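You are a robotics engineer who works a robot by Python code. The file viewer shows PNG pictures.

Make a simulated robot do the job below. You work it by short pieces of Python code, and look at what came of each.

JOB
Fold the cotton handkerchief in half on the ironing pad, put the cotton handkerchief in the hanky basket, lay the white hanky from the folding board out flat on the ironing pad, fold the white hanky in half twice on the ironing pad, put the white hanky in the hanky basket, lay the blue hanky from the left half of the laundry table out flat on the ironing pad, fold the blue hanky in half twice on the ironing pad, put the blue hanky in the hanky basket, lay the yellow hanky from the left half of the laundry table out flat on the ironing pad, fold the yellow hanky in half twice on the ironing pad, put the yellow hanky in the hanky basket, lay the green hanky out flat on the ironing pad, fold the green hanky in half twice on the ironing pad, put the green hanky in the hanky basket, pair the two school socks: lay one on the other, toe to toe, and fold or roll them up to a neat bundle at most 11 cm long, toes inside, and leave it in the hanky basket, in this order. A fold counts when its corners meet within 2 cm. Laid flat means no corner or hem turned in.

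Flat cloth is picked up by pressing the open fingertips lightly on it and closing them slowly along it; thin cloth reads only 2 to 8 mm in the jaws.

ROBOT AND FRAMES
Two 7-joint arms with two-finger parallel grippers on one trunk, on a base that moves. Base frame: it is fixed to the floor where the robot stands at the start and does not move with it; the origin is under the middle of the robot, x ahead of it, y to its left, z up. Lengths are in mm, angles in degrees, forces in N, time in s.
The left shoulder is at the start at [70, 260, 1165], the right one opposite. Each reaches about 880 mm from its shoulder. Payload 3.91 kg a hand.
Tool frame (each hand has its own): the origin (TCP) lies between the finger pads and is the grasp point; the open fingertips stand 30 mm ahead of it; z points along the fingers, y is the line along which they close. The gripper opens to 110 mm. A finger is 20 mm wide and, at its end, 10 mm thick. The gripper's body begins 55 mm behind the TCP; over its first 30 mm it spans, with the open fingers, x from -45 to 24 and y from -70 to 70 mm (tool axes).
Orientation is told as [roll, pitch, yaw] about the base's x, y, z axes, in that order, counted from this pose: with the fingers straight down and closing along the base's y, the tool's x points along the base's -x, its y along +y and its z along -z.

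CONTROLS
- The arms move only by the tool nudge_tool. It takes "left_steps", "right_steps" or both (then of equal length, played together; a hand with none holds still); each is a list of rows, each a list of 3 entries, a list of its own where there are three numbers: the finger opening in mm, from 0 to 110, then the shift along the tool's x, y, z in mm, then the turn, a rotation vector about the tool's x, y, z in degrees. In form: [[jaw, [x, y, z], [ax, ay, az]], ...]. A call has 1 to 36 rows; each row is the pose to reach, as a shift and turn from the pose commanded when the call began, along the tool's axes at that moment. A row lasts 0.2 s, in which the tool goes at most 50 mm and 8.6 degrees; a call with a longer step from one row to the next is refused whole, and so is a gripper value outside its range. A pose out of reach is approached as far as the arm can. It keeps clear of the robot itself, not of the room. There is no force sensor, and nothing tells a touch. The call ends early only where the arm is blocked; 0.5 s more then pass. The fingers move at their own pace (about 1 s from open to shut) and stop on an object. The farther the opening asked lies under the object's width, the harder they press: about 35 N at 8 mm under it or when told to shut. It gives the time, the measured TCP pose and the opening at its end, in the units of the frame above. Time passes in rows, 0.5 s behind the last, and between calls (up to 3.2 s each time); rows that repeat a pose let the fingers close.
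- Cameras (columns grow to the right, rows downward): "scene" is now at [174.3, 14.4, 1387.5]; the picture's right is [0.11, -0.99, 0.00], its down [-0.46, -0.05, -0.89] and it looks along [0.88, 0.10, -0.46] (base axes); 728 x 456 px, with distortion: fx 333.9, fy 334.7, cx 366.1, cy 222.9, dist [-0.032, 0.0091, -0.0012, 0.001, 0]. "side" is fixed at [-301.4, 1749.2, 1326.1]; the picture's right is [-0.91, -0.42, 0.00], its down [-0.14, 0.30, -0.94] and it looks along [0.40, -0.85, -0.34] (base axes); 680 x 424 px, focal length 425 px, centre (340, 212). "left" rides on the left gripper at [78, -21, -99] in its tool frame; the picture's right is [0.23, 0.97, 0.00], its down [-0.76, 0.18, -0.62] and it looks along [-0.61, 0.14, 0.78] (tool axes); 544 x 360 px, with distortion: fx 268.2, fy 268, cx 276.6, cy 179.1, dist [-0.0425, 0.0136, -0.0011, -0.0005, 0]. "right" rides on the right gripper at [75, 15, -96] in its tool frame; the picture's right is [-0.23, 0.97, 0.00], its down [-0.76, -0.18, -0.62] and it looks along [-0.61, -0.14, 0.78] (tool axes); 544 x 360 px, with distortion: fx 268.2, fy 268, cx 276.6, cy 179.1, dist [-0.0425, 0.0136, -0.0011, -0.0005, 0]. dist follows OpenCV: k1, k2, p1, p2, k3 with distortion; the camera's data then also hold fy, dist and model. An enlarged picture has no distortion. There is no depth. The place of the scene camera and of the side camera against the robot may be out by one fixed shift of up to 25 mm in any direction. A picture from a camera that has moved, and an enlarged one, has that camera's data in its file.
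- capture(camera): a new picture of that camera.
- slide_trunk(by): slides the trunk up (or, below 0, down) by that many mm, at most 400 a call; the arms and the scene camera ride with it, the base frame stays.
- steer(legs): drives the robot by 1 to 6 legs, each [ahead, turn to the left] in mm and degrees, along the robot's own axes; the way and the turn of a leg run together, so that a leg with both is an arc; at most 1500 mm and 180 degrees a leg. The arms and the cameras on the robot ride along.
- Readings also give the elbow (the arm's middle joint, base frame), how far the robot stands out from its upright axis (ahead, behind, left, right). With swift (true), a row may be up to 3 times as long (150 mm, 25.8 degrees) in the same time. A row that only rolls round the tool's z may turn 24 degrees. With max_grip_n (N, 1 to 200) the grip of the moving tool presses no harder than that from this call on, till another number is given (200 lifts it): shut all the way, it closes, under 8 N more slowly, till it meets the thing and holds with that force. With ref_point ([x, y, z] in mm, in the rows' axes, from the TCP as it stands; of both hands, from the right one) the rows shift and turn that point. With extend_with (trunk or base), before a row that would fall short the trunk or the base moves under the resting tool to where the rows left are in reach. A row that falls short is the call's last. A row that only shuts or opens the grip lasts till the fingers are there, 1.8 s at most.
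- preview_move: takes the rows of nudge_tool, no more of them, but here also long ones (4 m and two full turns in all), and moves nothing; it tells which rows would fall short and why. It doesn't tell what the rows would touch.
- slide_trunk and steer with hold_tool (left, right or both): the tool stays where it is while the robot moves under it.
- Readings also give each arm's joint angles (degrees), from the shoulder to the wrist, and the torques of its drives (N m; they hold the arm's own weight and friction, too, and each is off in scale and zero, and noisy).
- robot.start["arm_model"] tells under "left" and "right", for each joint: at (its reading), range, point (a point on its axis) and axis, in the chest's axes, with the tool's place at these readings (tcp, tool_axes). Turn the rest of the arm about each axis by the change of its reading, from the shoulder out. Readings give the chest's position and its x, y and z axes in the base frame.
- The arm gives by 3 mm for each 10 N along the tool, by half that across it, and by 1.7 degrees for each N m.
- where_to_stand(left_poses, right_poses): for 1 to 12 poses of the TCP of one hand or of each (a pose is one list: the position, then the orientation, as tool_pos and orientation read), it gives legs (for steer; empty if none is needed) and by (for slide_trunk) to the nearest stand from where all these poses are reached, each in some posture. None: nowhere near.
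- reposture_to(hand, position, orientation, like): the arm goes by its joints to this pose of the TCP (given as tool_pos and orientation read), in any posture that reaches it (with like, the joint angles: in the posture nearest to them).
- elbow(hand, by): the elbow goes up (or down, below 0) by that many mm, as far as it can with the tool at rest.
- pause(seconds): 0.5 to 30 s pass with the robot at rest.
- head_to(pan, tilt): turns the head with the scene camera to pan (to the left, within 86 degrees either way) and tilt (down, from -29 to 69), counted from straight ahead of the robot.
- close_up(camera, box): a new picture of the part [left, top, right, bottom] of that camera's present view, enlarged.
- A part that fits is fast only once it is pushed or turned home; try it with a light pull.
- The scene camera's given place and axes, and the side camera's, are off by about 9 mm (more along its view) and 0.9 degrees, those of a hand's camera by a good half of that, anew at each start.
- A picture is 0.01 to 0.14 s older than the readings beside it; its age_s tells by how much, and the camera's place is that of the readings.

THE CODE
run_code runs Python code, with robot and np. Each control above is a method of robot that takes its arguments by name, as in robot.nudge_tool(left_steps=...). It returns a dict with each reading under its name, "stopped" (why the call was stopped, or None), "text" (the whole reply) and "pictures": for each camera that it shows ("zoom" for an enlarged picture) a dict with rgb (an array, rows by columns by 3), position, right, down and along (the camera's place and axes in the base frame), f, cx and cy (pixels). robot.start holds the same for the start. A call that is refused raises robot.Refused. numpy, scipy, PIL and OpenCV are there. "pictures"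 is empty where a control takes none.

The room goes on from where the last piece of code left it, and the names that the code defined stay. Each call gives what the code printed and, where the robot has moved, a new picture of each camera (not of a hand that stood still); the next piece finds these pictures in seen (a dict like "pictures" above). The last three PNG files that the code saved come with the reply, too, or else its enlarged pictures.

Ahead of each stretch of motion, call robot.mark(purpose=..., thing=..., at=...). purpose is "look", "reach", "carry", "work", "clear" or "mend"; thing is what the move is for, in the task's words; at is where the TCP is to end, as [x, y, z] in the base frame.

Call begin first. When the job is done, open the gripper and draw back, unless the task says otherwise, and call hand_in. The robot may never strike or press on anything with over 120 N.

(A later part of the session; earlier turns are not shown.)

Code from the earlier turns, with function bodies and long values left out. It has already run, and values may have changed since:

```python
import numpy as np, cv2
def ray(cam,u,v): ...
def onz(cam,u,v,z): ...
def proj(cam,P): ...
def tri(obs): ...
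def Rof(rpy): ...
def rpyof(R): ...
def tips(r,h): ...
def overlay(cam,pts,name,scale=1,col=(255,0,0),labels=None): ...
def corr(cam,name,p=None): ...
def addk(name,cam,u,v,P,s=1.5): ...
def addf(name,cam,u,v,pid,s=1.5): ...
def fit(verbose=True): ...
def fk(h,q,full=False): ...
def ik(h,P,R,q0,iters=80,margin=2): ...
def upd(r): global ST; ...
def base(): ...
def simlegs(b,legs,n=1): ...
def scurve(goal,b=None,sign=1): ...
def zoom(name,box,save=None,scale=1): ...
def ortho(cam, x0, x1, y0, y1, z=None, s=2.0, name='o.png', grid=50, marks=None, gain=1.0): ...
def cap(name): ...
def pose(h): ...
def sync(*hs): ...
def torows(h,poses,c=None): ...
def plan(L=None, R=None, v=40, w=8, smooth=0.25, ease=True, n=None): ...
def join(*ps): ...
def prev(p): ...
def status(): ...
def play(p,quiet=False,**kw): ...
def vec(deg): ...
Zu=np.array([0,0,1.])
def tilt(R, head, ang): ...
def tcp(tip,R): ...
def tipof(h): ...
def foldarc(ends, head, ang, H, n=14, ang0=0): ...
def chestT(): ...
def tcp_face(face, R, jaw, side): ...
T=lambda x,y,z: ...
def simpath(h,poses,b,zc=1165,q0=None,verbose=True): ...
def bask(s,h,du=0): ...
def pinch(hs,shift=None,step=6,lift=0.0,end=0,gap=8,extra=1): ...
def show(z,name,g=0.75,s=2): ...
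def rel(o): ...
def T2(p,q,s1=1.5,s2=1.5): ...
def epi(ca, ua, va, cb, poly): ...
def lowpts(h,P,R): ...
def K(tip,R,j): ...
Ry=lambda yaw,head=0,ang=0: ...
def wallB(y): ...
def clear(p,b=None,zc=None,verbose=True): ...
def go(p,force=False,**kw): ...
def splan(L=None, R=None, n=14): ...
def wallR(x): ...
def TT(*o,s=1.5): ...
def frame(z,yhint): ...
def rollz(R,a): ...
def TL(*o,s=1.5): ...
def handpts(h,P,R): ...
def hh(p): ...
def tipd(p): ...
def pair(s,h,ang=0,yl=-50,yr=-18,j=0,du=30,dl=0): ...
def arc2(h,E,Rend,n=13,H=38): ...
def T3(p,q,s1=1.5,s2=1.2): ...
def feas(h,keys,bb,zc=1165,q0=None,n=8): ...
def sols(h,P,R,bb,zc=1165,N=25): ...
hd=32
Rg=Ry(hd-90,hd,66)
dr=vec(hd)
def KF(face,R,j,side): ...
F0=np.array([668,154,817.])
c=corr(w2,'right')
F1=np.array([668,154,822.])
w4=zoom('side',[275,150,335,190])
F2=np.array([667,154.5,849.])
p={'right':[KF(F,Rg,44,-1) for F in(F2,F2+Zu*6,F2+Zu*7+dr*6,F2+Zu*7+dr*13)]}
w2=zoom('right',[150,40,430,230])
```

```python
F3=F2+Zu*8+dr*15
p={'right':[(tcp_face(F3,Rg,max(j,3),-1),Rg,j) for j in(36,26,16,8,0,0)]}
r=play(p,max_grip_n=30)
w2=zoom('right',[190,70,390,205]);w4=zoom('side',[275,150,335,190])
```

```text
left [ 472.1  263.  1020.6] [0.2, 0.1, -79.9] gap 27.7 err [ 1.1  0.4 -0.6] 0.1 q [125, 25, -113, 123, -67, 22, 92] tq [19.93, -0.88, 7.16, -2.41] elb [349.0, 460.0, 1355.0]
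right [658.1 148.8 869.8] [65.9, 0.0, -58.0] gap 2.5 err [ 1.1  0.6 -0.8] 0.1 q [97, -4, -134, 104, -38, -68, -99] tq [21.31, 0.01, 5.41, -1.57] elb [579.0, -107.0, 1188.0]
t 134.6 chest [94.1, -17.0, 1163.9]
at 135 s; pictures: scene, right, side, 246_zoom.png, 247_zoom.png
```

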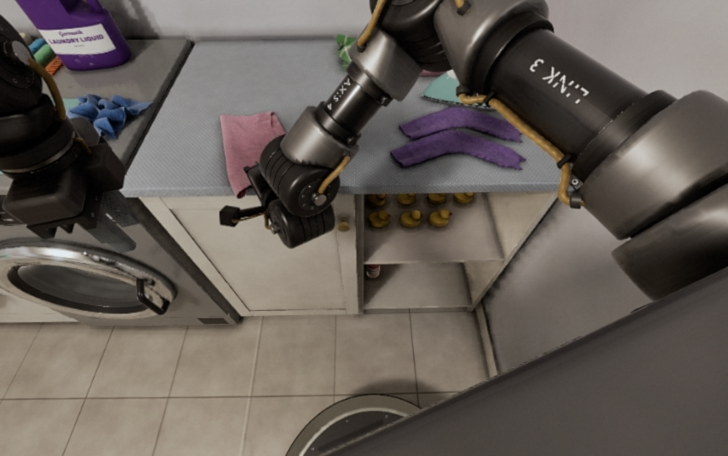

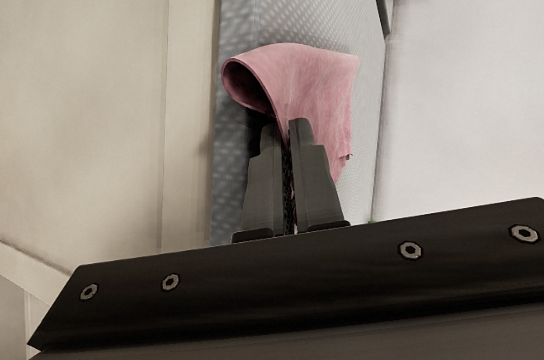

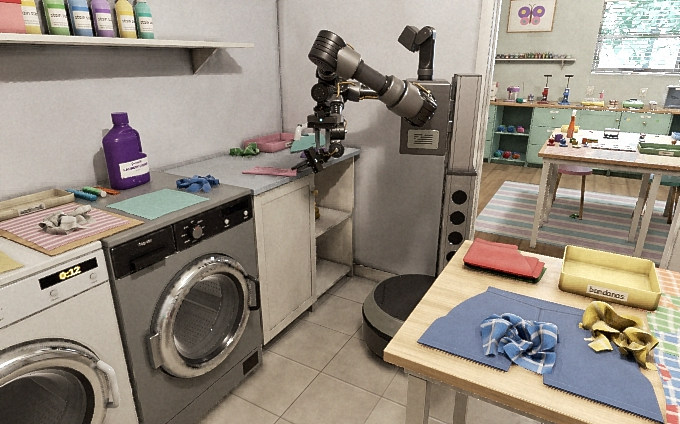

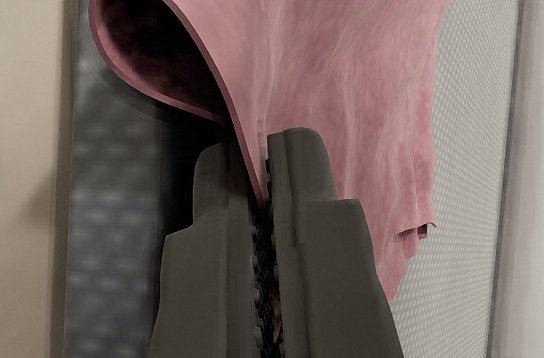

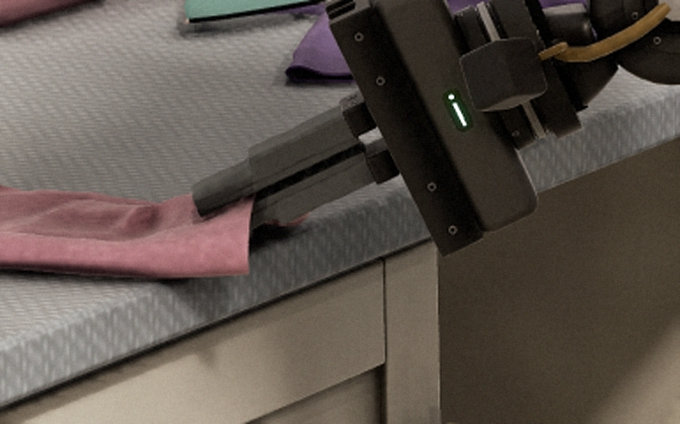

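```python
robot.mark(purpose='mend',thing='cotton handkerchief: regrip both layers',at=[640,140,850])
ax=vec(14)
F4=F3-24*ax-Zu*9
p={'right':[KF(F3-8*ax,Rg,3,-1)[:2]+(0,),KF(F3-18*ax-Zu*2,Rg,3,-1)[:2]+(0,),KF(F4,Rg,3,-1)[:2]+(0,),KF(F4-Zu*4,Rg,16,-1),KF(F4-Zu*18-2*ax,Rg,32,-1),KF(F4-Zu*32-5*ax,Rg,44,-1)]}
r=go(p)
w2=zoom('right',[150,30,450,230]);w4=zoom('side',[275,150,335,190])
```

```text
right {'wall': 260, 'back': 575, 'shelf': 403, 'top': 999, 'err': 0} end q [  92.   -4. -132.  105.  -42.  -73.  -97.] elbow [ 578. -104. 1159.]
6 rows; every row is in reach
left [ 472.   263.1 1020.6] [0.2, 0.1, -79.9] gap 27.7 err [ 1.   0.5 -0.6] 0.1 q [125, 25, -113, 123, -67, 22, 92] tq [20.03, -1.28, 7.45, -2.4] elb [349.0, 460.0, 1355.0]
right [636.8 146.4 848. ] [65.8, 0.0, -58.0] gap 43.4 err [ 0.9  0.7 -0.3] 0.2 q [93, -4, -132, 104, -42, -73, -97] tq [21.45, -0.37, 5.39, -0.67] elb [578.0, -104.0, 1161.0]
t 136.4 chest [94.0, -16.8, 1163.9]
at 136 s; pictures: scene, right, side, 251_zoom.png, 252_zoom.png
```

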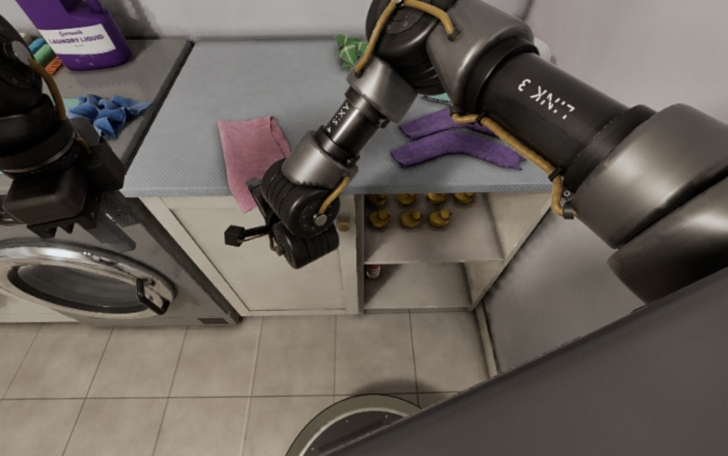

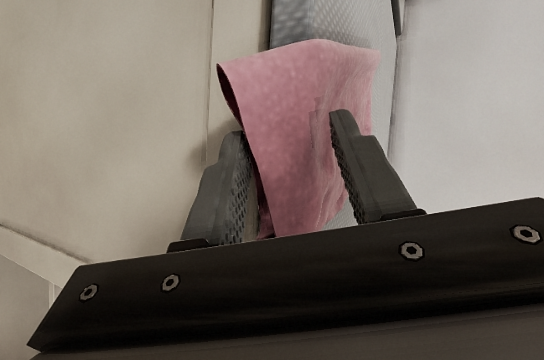

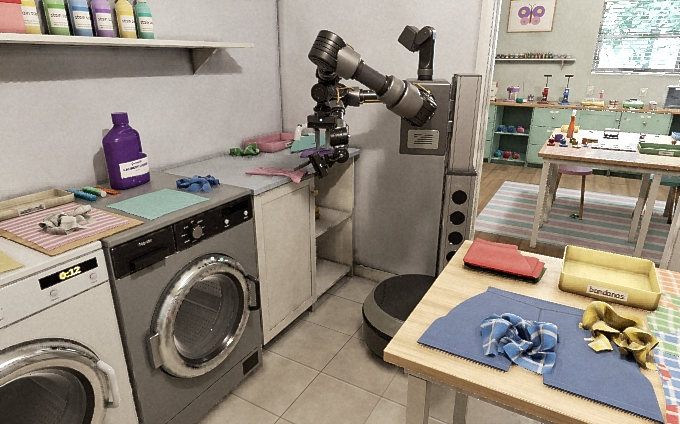

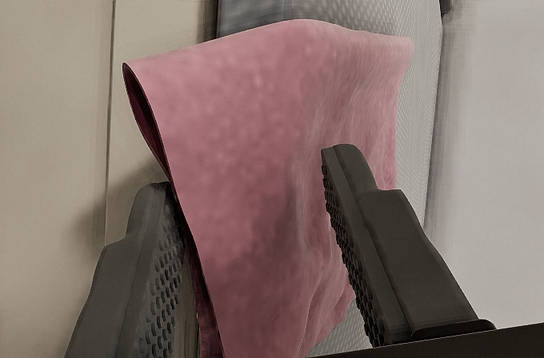

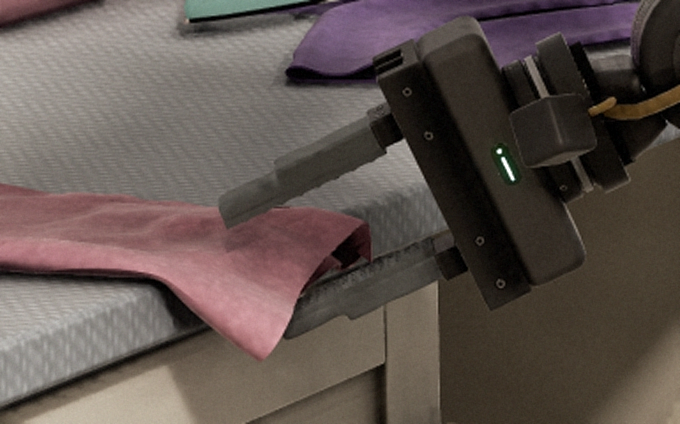

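```python
G0=F4-Zu*32-5*ax;print(G0)
G1=G0+dr*16;G1[2]=805
p={'right':[KF(G0-Zu*9-dr*1,Rg,44,-1),KF(G0+dr*7-Zu*12,Rg,44,-1),KF(G1,Rg,44,-1),KF(G1+Zu*10,Rg,44,-1),KF(G1+Zu*22,Rg,44,-1),KF(G1+Zu*32,Rg,44,-1)]}
print(G1);r=go(p)
w2=zoom('right',[150,30,450,230]);w4=zoom('side',[275,150,335,190])
```

```text
[651.58214538 155.43305399 816.        ]
[665.15091492 163.91176222 805.        ]
right {'wall': 267, 'back': 583, 'shelf': 407, 'top': 999, 'err': 0} end q [  96.   -5. -132.  104.  -42.  -69.  -97.] elbow [ 577. -102. 1182.]
6 rows; every row is in reach
left [ 472.1  262.7 1020.7] [0.2, 0.1, -79.9] gap 27.7 err [ 1.1  0.1 -0.5] 0.1 q [124, 25, -113, 124, -67, 22, 92] tq [20.48, -0.04, 6.5, -2.44] elb [349.0, 460.0, 1355.0]
right [650.4 153.9 868.8] [65.7, 0.0, -58.0] gap 43.6 err [ 0.9 -0.2 -0.5] 0.3 q [94, -3, -130, 104, -40, -70, -102] tq [21.07, -0.75, 6.34, -1.85] elb [582.0, -114.0, 1173.0]
t 138.0 chest [94.0, -17.3, 1164.9]
at 138 s; pictures: scene, right, side, 256_zoom.png, 257_zoom.png
```

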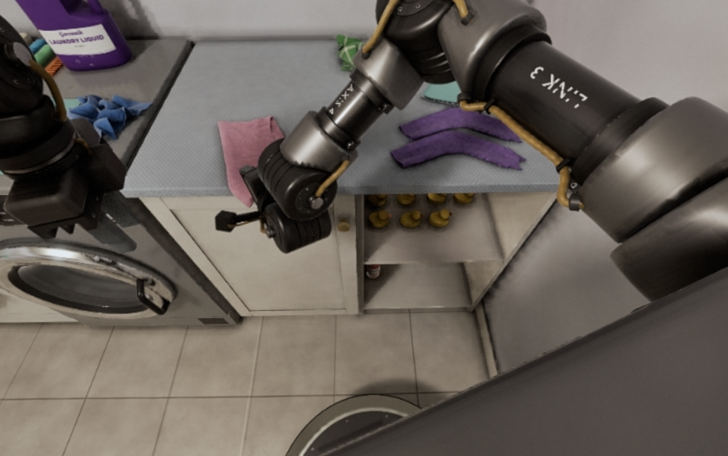

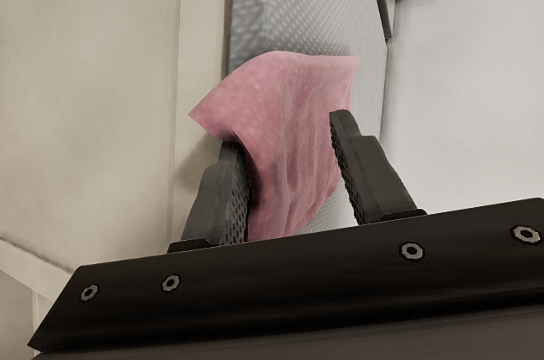

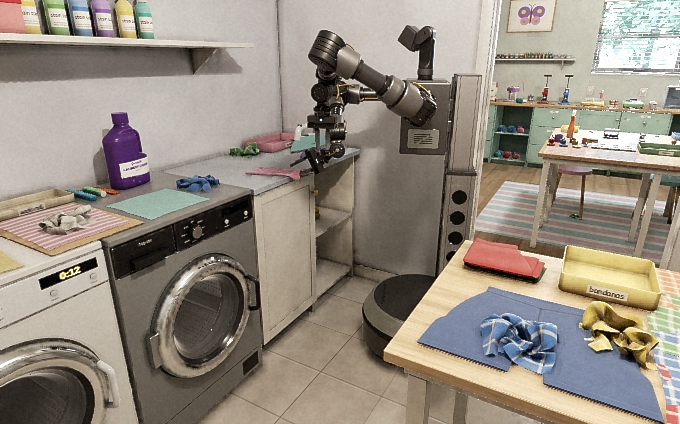

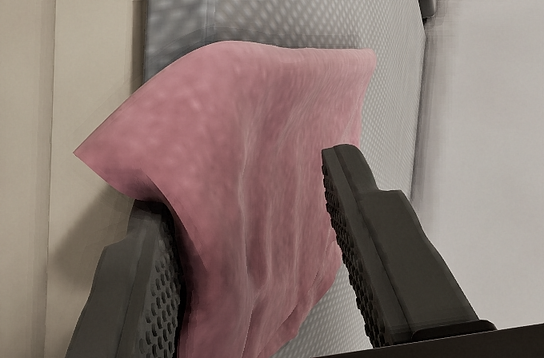

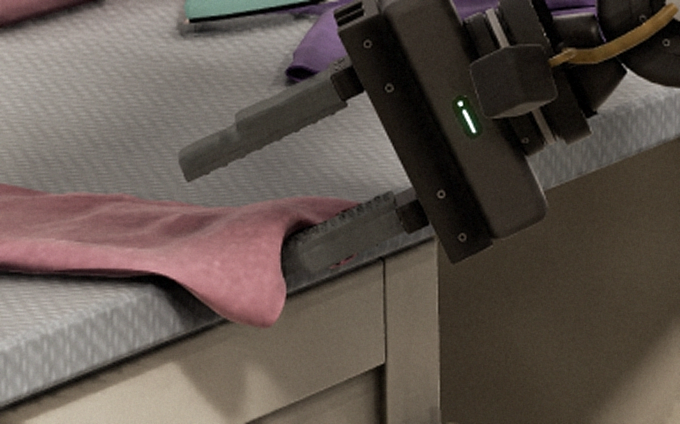

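```python
G2=G1+Zu*32
p={'right':[KF(G2-ax*d+Zu*h,Rg,44,-1) for d,h in((5,1),(10,2),(15,2),(19,2))]}
r=go(p)
w2=zoom('right',[170,80,370,215]);w4=zoom('side',[280,160,320,186])
```

```text
right {'wall': 255, 'back': 571, 'shelf': 406, 'top': 238, 'err': 0} end q [  90.   -0. -123.  107.  -49.  -74. -100.] elbow [ 586. -126. 1150.]
4 rows; every row is in reach
left [ 472.1  262.9 1020.7] [0.2, 0.1, -79.9] gap 27.7 err [ 1.1  0.3 -0.5] 0.1 q [124, 25, -113, 124, -67, 22, 92] tq [20.14, -1.01, 6.73, -1.9] elb [349.0, 460.0, 1355.0]
right [632.6 149.8 871. ] [65.8, 0.0, -58.0] gap 43.4 err [ 1.5  0.3 -0.3] 0.2 q [90, -1, -123, 106, -49, -74, -100] tq [20.76, 0.12, 6.1, -0.22] elb [586.0, -125.0, 1151.0]
t 139.6 chest [94.0, -17.1, 1164.9]
at 140 s; pictures: scene, right, side, 261_zoom.png, 262_zoom.png
```

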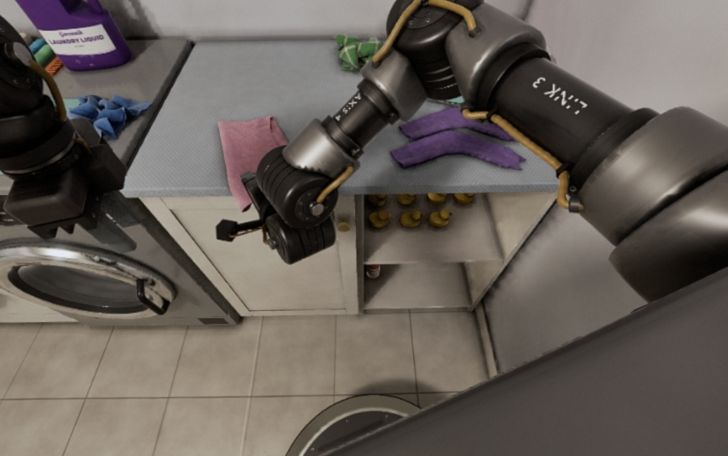

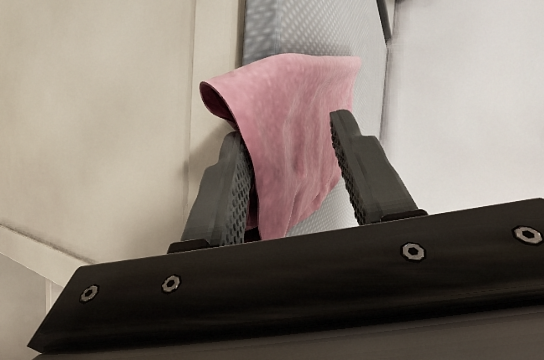

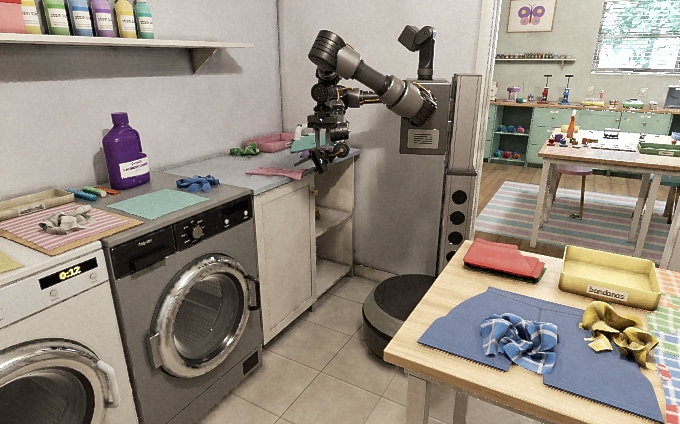

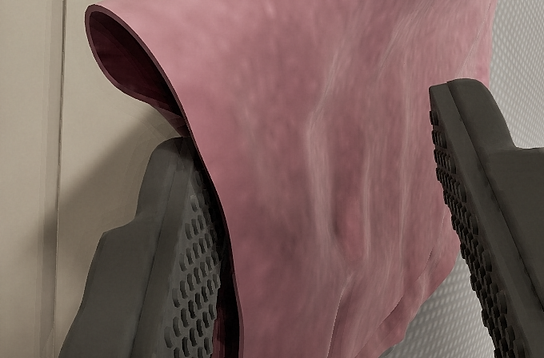

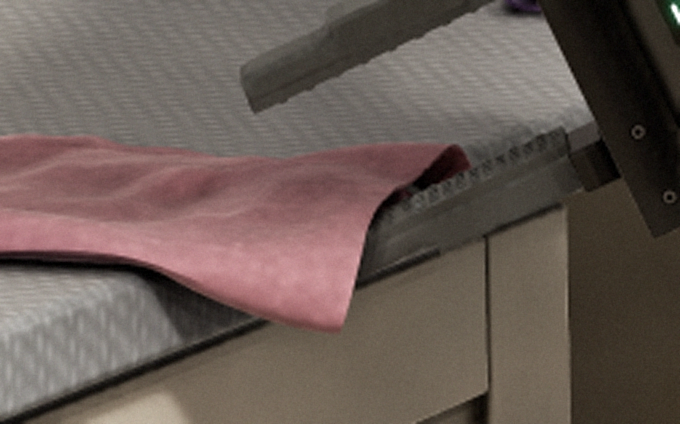

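```python
G3=G2-ax*19+Zu*2;print(G3)
p=plan(R=[KF(G3-ax*10-Zu*12,Rg,44,-1),KF(G3-ax*6-Zu*56,Rg,60,-1)],v=16)
r=go(p)
w2=zoom('right',[150,30,450,230]);w4=zoom('side',[275,158,325,192])
```

```text
[646.71529612 159.3152462  839.        ]
right {'wall': 256, 'back': 572, 'shelf': 416, 'top': 230, 'err': 0} end q [  90.   -7. -135.  102.  -38.  -74.  -98.] elbow [ 572.  -92. 1142.]
5 rows; every row is in reach
left [ 472.   262.9 1020.7] [0.2, 0.1, -79.9] gap 27.7 err [ 1.   0.3 -0.5] 0.1 q [124, 25, -113, 124, -67, 22, 92] tq [19.07, -0.1, 6.78, -1.89] elb [349.0, 460.0, 1356.0]
right [629.3 150.6 822.4] [66.0, 0.0, -58.1] gap 59.5 err [ 1.3  0.8 -0.2] 0.1 q [90, -7, -135, 102, -38, -74, -98] tq [20.83, -0.71, 5.25, -0.8] elb [572.1, -92.0, 1142.0]
t 141.1 chest [94.0, -17.1, 1164.9]
at 141 s; pictures: scene, right, side, 266_zoom.png, 267_zoom.png
```

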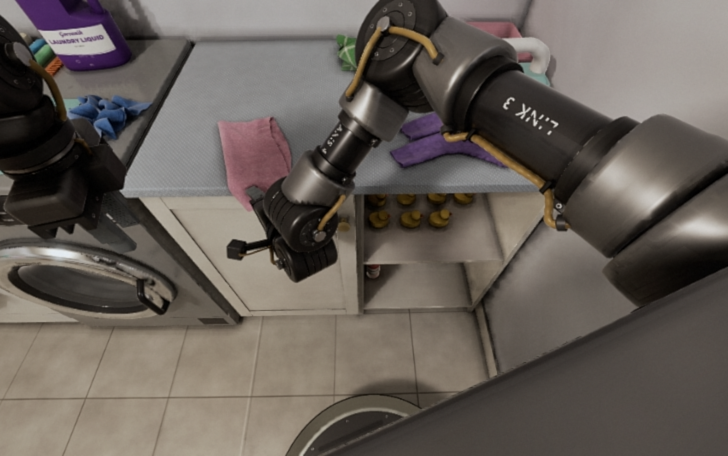

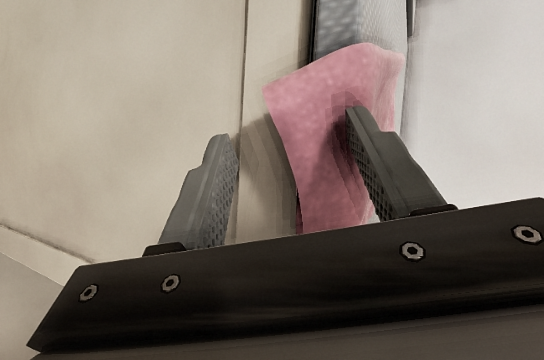

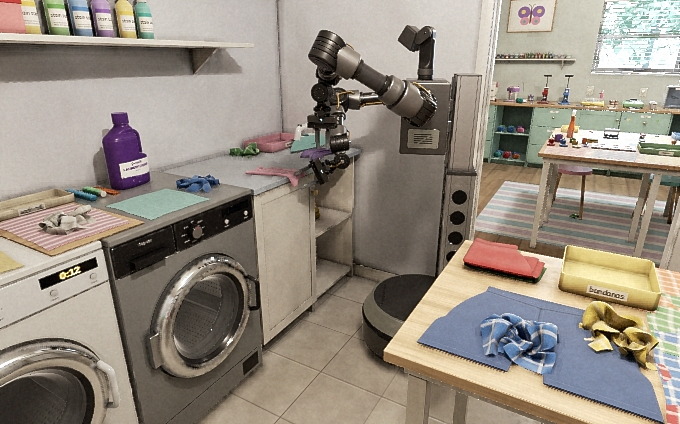

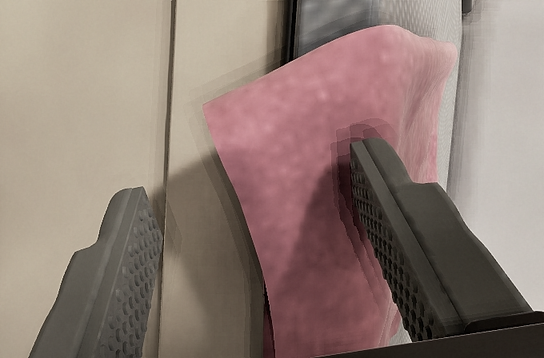

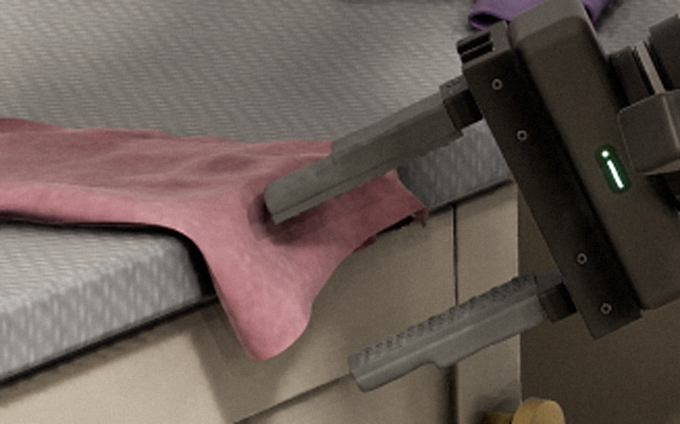

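```python
G4=G3-ax*6-Zu*56
p=plan(R=[KF(G4,Rg,84,-1)],n=2,ease=False)
r=go(p)
w2=zoom('right',[120,30,420,230]);w4=zoom('side',[275,158,325,192]);show(w2,'a.png',0.7,1.5);show(w4,'b.png',0.7,1.2)
```

```text
right {'wall': 270, 'back': 586, 'shelf': 423, 'top': 999, 'err': 0} end q [  91.   -6. -134.  102.  -39.  -73.  -98.] elbow [ 574.  -96. 1149.]
2 rows; every row is in reach
left [ 472.   263.  1020.6] [0.2, 0.1, -79.9] gap 27.7 err [ 1.   0.4 -0.6] 0.1 q [124, 25, -113, 124, -67, 22, 92] tq [20.57, -0.54, 6.97, -1.34] elb [349.0, 460.0, 1355.0]
right [633.2 152.9 832.8] [65.9, 0.0, -58.1] gap 83.5 err [ 1.1  0.5 -0.8] 0.1 q [91, -6, -134, 102, -39, -73, -98] tq [20.57, -0.76, 5.1, -0.92] elb [574.0, -95.0, 1149.0]
t 142.1 chest [94.0, -17.1, 1164.9]
at 142 s; pictures: scene, right, side, a.png, b.png
```

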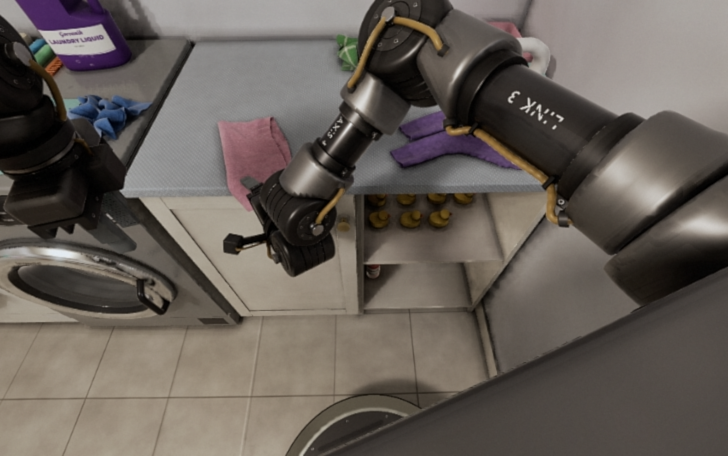

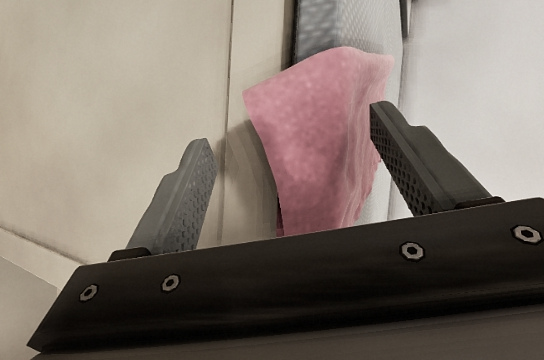

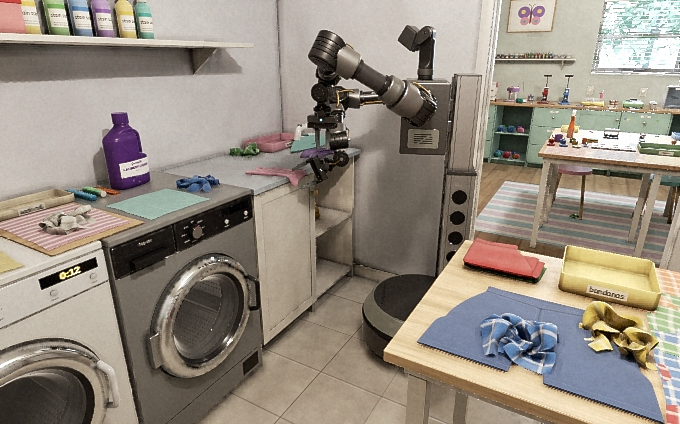

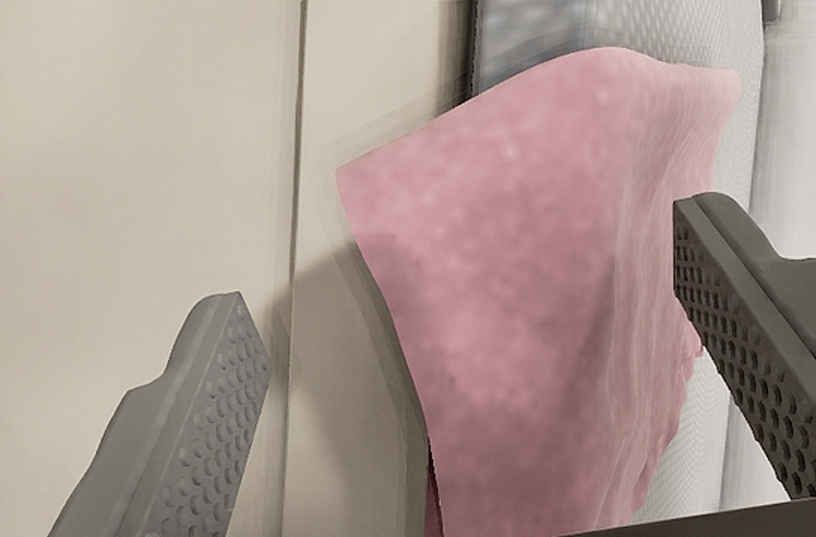

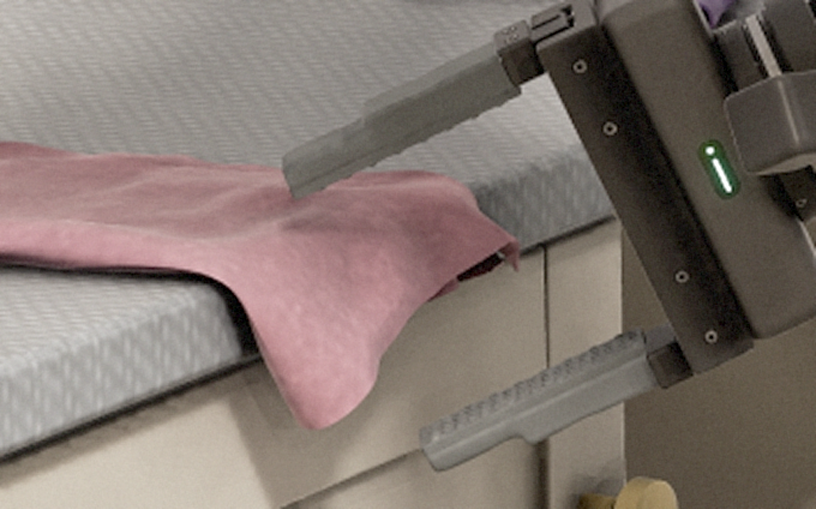

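```python
a,b=corr(w2,'right'),corr(w4,'side')
poly=np.array([(312,428),(345,418),(372,390),(385,350),(420,305),(460,275),(515,245)])/1.2
for q in((338,172),(385,300),(405,365),(428,435),(442,530)):
    P,e=epi(a,q[0]/1.5,q[1]/1.5,b,poly);print(q,P,e,'off face',round(664+0.086*P[1]-P[0],1))
print(tri([(a,428/1.5,440/1.5),(b,425/1.2,300/1.2)]),tri([(a,338/1.5,172/1.5),(b,315/1.2,428/1.2)]))
```

```text
(338, 172) [656.4 191.2 792.8] 0.2 off face 24.0
(385, 300) [650.3 165.3 808. ] 0.3 off face 27.9
(405, 365) [652.8 152.3 811.4] 0.3 off face 24.3
(428, 435) [652.9 138.4 816.9] 0.2 off face 23.0
(442, 530) [649.5 120.3 822.1] 0.1 off face 24.8
(array([650.9, 137.9, 818.4]), [0.5, 0.5]) (array([659. , 191.7, 791.4]), [0.2, 0.2])
at 142 s; pictures: none, as the robot has not moved
```

```python
pts=[(655,160,785),(668,161,787),(673.5,162,792),(673.5,162,799),(668,161,806),(664,160,815),(661.5,159.5,825),(660.5,159,834)]
p={'right':[KF(np.array(q,float),Rg,j,-1) for q,j in zip(pts,(84,84,84,84,84,76,66,54))]}
r=go(p)
w2=zoom('right',[160,80,360,215]);w4=zoom('side',[280,160,320,186])
```

```text
right {'wall': 265, 'back': 575, 'shelf': 405, 'top': 85, 'err': 0} end q [  95.   -4. -131.  105.  -43.  -70.  -97.] elbow [ 579. -107. 1180.]
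8 rows; every row is in reach
left [ 472.1  263.  1020.4] [0.2, 0.1, -79.9] gap 27.7 err [ 1.1  0.4 -0.8] 0.1 q [124, 25, -113, 124, -67, 22, 92] tq [20.67, -0.91, 6.64, -1.85] elb [349.0, 460.0, 1355.0]
right [647.6 150.8 870.3] [65.8, 0.0, -58.1] gap 53.8 err [ 1.   0.5 -0.6] 0.2 q [92, 0, -126, 105, -39, -72, -107] tq [21.96, -0.71, 6.32, -0.49] elb [588.0, -130.0, 1161.0]
t 144.5 chest [94.1, -17.0, 1164.5]
at 145 s; pictures: scene, right, side, 276_zoom.png, 277_zoom.png
```

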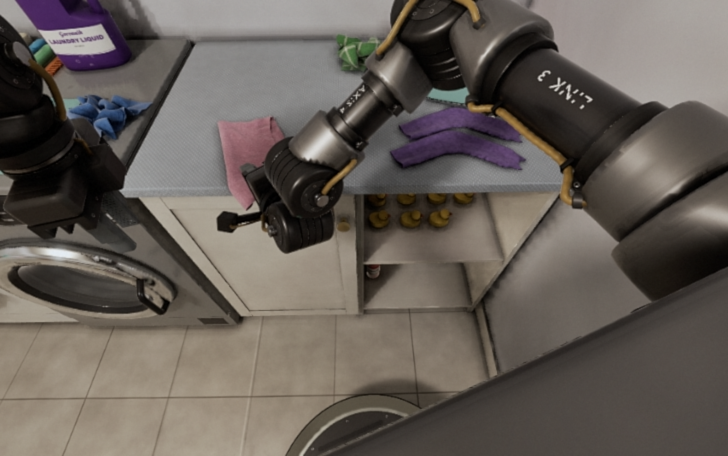

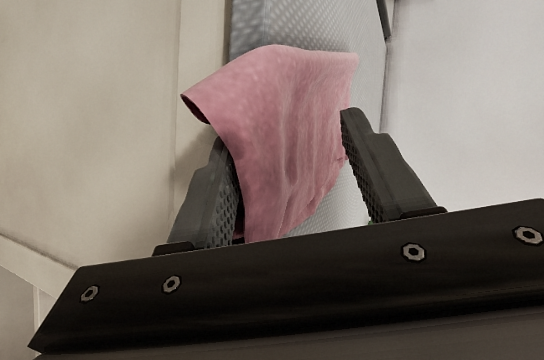

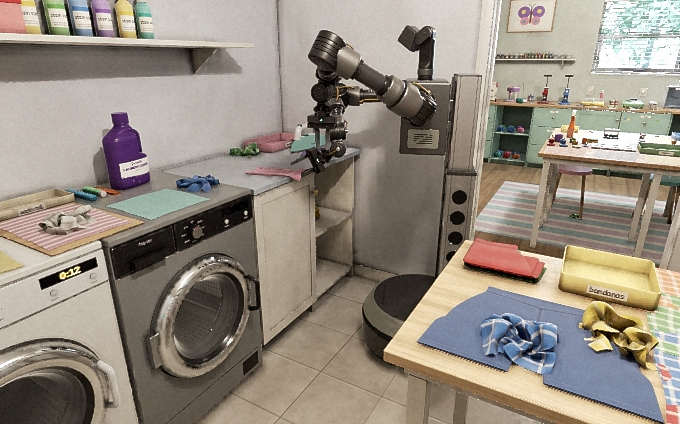

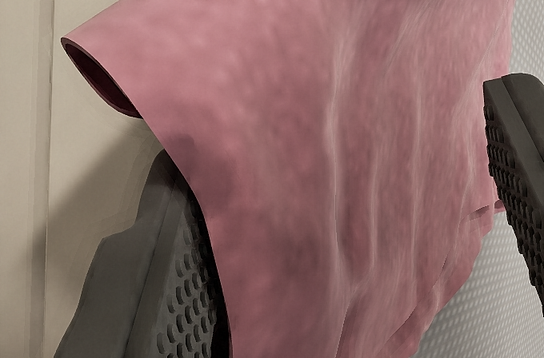

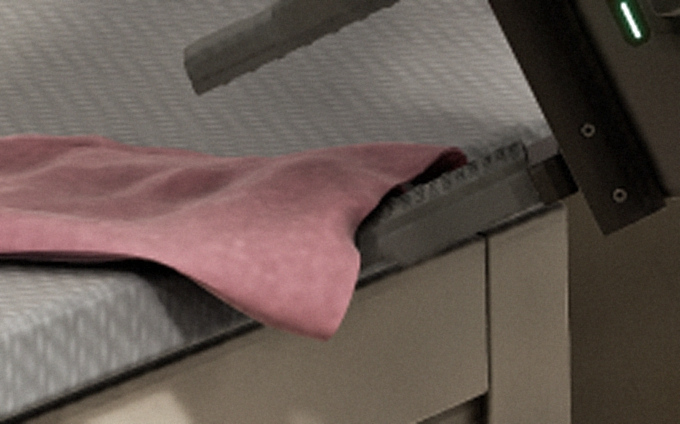

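```python
F3=np.array([657.5,158.3,836.])
p={'right':[(tcp_face(F3,Rg,max(j,3),-1),Rg,j) for j in(44,32,20,10,0,0)]}
r=play(p,max_grip_n=30)
w2=zoom('right',[190,70,390,205]);w4=zoom('side',[280,160,320,186]);show(w2,'a.png',0.6,1.6)
```

```text
left [ 472.   262.9 1020.7] [0.2, 0.1, -79.9] gap 27.7 err [ 1.   0.3 -0.5] 0.1 q [124, 25, -113, 124, -67, 22, 92] tq [19.02, -0.72, 6.25, -1.64] elb [349.0, 460.0, 1355.0]
right [636.  144.4 848.5] [65.9, 0.0, -58.1] gap 2.6 err [ 1.2  0.3 -1.1] 0.1 q [90, -1, -129, 105, -37, -74, -106] tq [21.34, -0.65, 5.55, -0.49] elb [585.0, -123.0, 1148.0]
t 146.3 chest [94.0, -17.1, 1164.5]
at 146 s; pictures: scene, right, side, a.png
```

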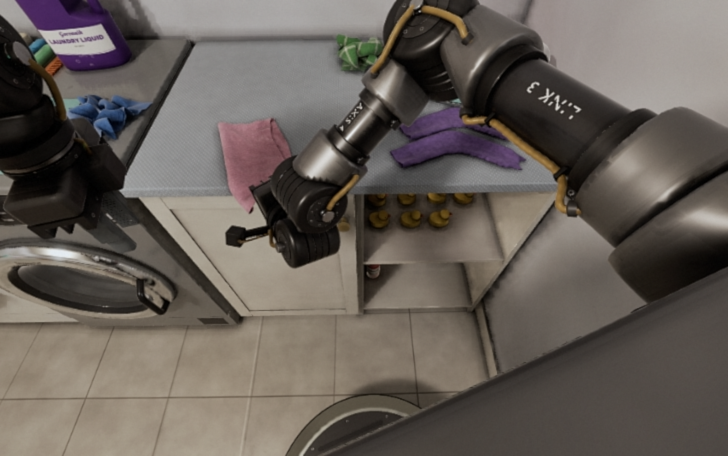

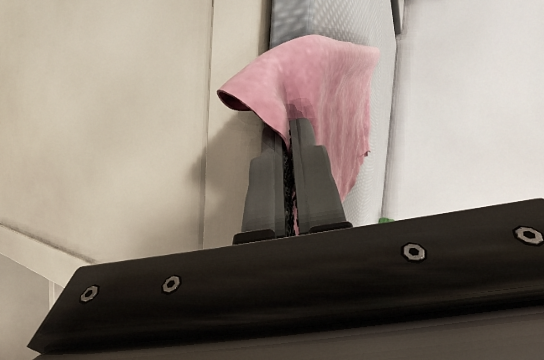

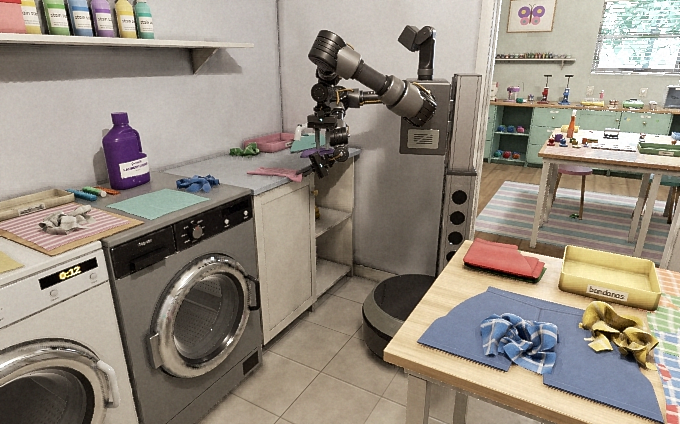

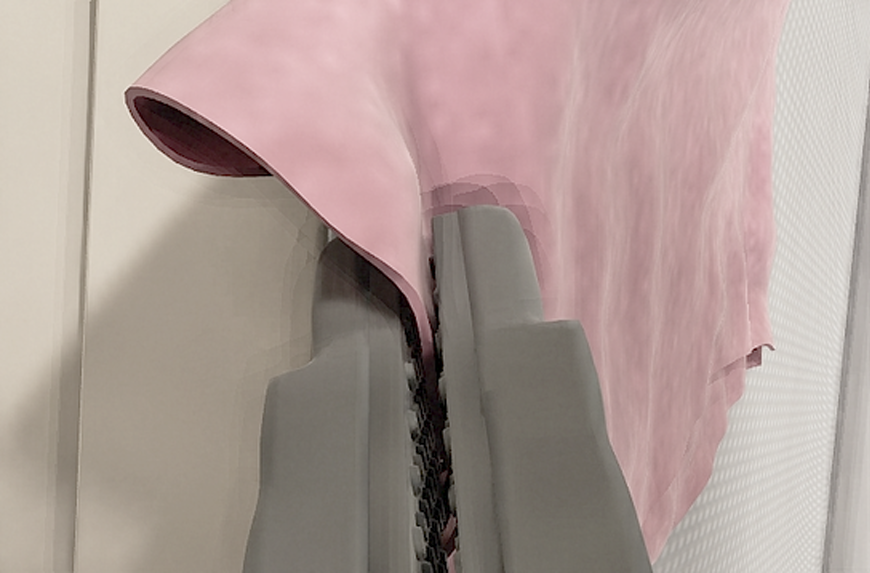

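```python
robot.mark(purpose='carry',thing='cotton handkerchief',at=[1105,-215,885])
p=plan(R=[K([668,160,880],Ry(hd-90,hd,62),0),K([700,168,935],Ry(hd-90,hd,52),0)],v=22)
r=go(p)
w2=zoom('right',[150,40,420,220]);w4=zoom('side',[255,140,325,186]);show(w2,'a.png',0.6,1.5);show(w4,'b.png',0.7,1.3)
```

```text
right {'wall': 236, 'back': 542, 'shelf': 384, 'top': 161, 'err': 0} end q [  98.    6. -105.  102.  -60.  -46. -108.] elbow [ 596. -166. 1206.]
7 rows; every row is in reach
left [ 472.1  262.9 1020.6] [0.2, 0.1, -79.9] gap 27.7 err [ 1.1  0.3 -0.6] 0.1 q [125, 25, -113, 123, -67, 22, 92] tq [19.73, -0.78, 6.83, -2.38] elb [349.0, 460.0, 1355.0]
right [680.7 155.5 952.9] [51.9, 0.2, -57.9] gap 2.6 err [ 0.7  0.  -0.6] 0.2 q [98, 6, -106, 102, -60, -46, -108] tq [23.16, 0.69, 7.61, -1.8] elb [596.0, -166.0, 1207.0]
t 148.2 chest [94.1, -17.1, 1163.9]
at 148 s; pictures: scene, right, side, a.png, b.png
```

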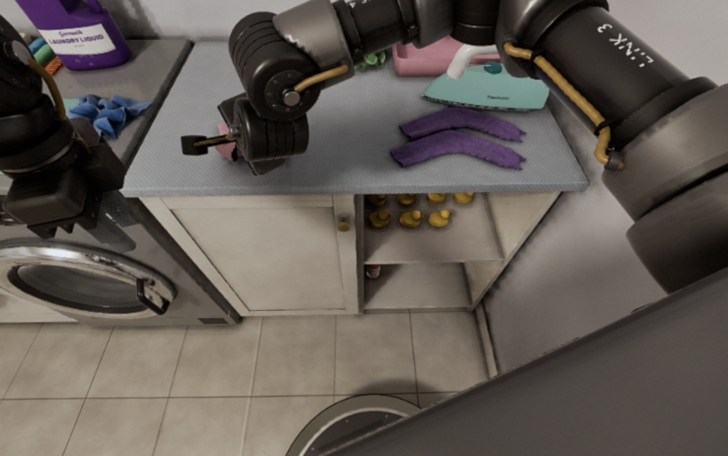

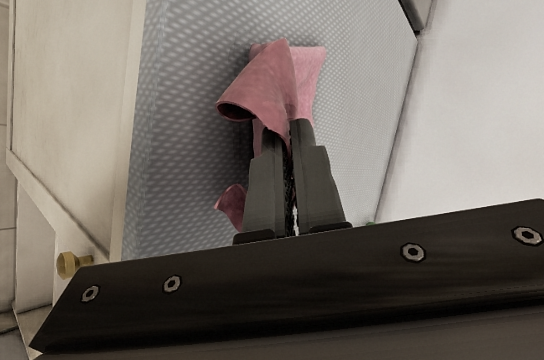

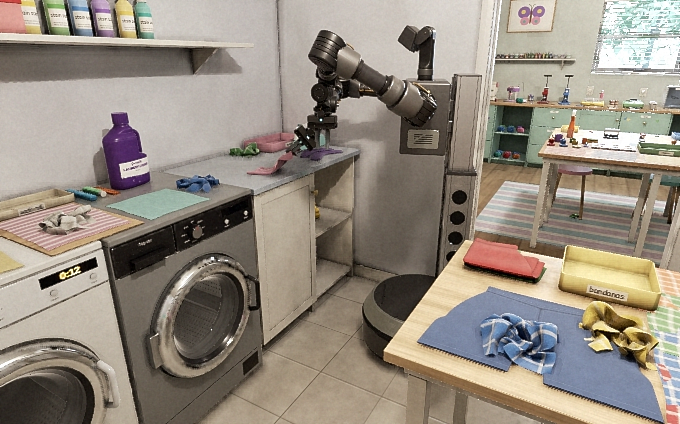

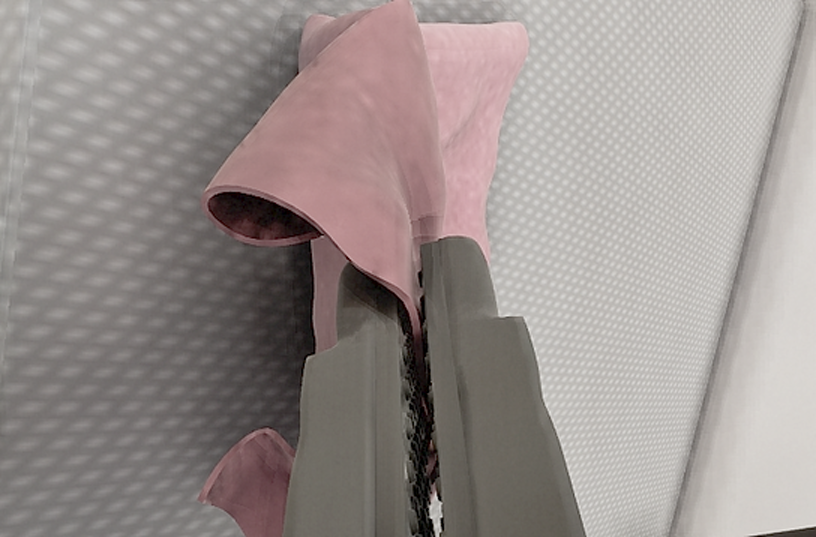

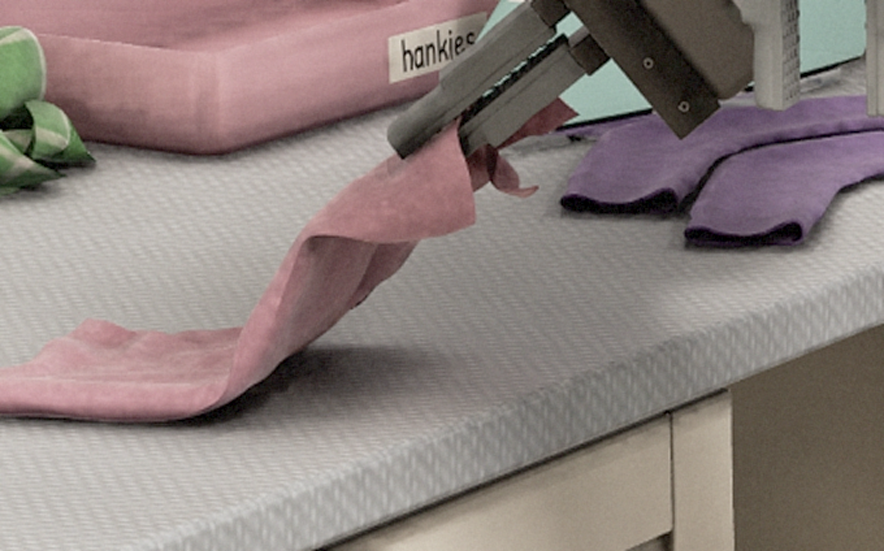

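```python
a,b=corr(w2,'right'),corr(w4,'side');Pr,Rr=pose('right')
P,e=tri([(a,200/1.5,500/1.5),(b,537/1.3,187/1.3)]);print('bottom corner',P,e,(Rr.T@(P-Pr)).round())
P,e=tri([(a,270/1.5,430/1.5),(b,495/1.3,185/1.3)]);print('kink',P,e,(Rr.T@(P-Pr)).round())
P,e=tri([(a,205/1.5,200/1.5),(b,475/1.3,222/1.3)]);print('crease corner',P,e,(Rr.T@(P-Pr)).round())
w4=zoom('side',[278,146,306,165]);show(w4,'b.png',0.7,1.3)
w1=cap('left');w1=zoom('left',[330,120,544,270]);show(w1,'a.png',0.7,1.5)
```

```text
bottom corner [668.1 131.  919.8] [0.0, 0.0] [-14. -41.   2.]
kink [680.  142.3 922. ] [0.4, 0.4] [-11. -29.  13.]
crease corner [666.5 179.6 916.7] [0.4, 0.4] [ 28. -28.  23.]
at 148 s; pictures: b.png, a.png
```

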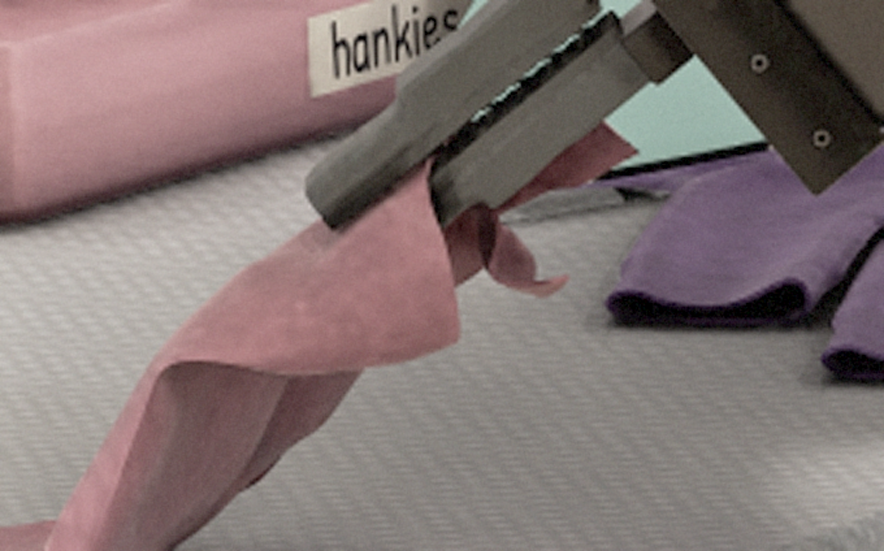

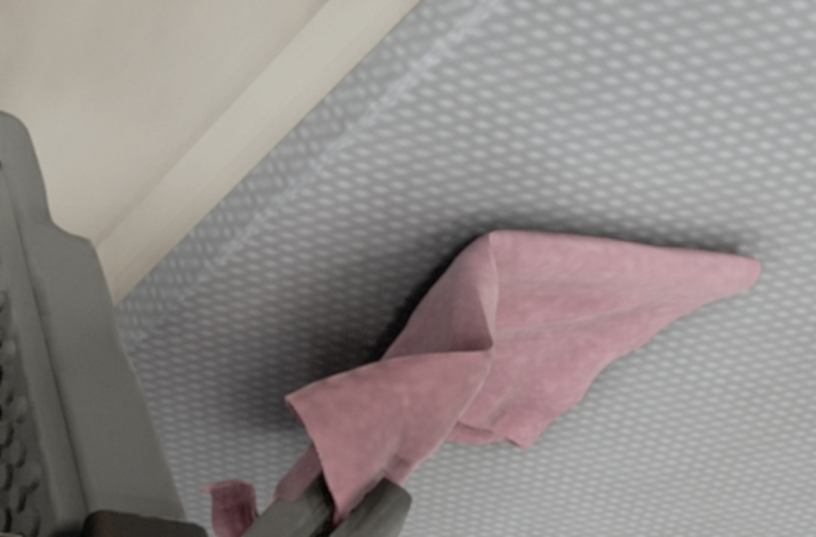

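```python
def hang(yaw,t=18): return tilt(Ry(yaw),yaw+180,t)   # leaning toward the camera side
p=plan(R=[K([745,150,1050],tilt(hang(-70,8),32,28),0),K([700,70,1125],hang(-105,15),0),K([590,-35,1125],hang(-160,18),0)],v=26,w=6.5)
print(min(hh(p)));r=go(p)
r=upd(robot.steer(legs=[[262,0]]));sync();print(base());status()
```

```text
45
right {'wall': 141, 'back': 455, 'shelf': 286, 'top': 211, 'err': 0} end q [131.  24. -93. 119. -84.  21.   1.] elbow [ 524. -305. 1396.]
21 rows; every row is in reach
left [ 472.3  262.9 1020.5] [0.2, 0.1, -79.9] gap 27.7 err [ 1.3  0.3 -0.7] 0.1 q [124, 25, -113, 124, -67, 22, 92] tq [20.29, -1.55, 5.78, -1.96] elb [349.0, 460.0, 1356.0]
right [ 583.1  -38.4 1152.6] [-0.1, 18.0, -160.1] gap 2.6 err [ 1.8 -0.2 -0.9] 0.1 q [140, 23, -108, 120, -70, 23, 2] tq [15.74, -0.96, 5.11, -5.51] elb [489.0, -307.0, 1435.0]
t 152.9 chest [94.3, -17.2, 1165.3]
[347.6         50.2         14.89229484]
left [ 725.1  330.7 1020. ] [0.2, 0.1, -79.8] gap 27.7 err [0. 0. 0.] 0.0 q [124, 25, -113, 124, -67, 22, 92] tq [20.2, -0.53, 6.65, -2.22] elb [601.0, 527.0, 1356.0]
right [ 836.1   30.1 1152.4] [0.0, 18.0, -159.9] gap 2.6 err [0. 0. 0.] 0.0 q [140, 23, -108, 120, -70, 23, 2] tq [15.83, -1.55, 4.9, -5.3] elb [742.0, -239.0, 1435.0]
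t 155.4 chest [347.6, 50.2, 1165.3]
at 156 s; pictures: scene, right, left, side
```

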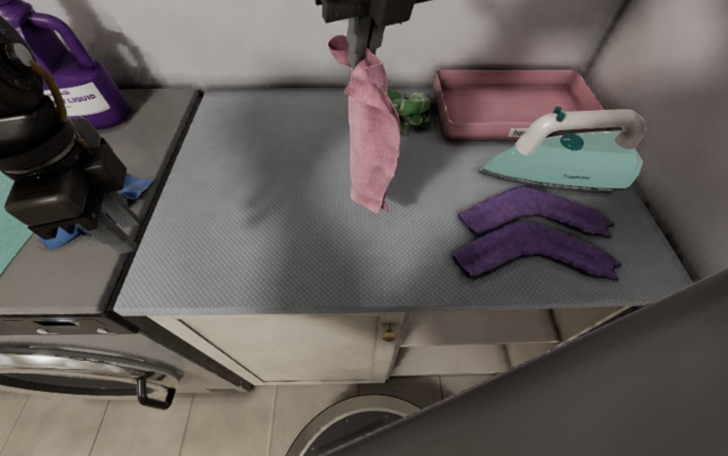

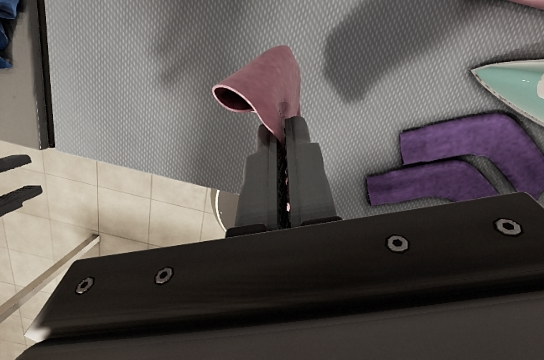

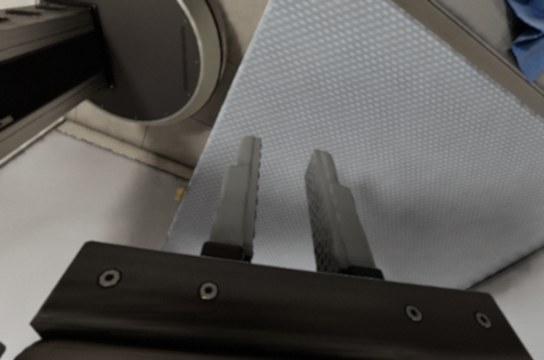

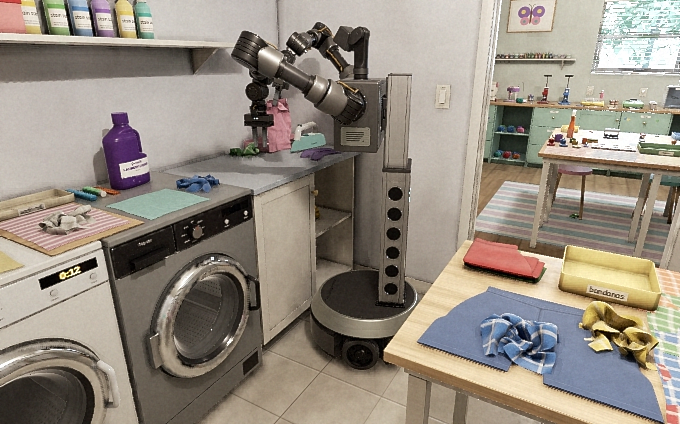

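```python
w3=zoom('scene',[250,20,500,250]);w3=zoom('scene',[250,20,500,250]);w4=zoom('side',[250,90,340,175]);show(w3,'a.png',0.7,1.4);show(w4,'b.png',0.7,1.4)
```

```text
at 158 s; pictures: a.png, b.png
```

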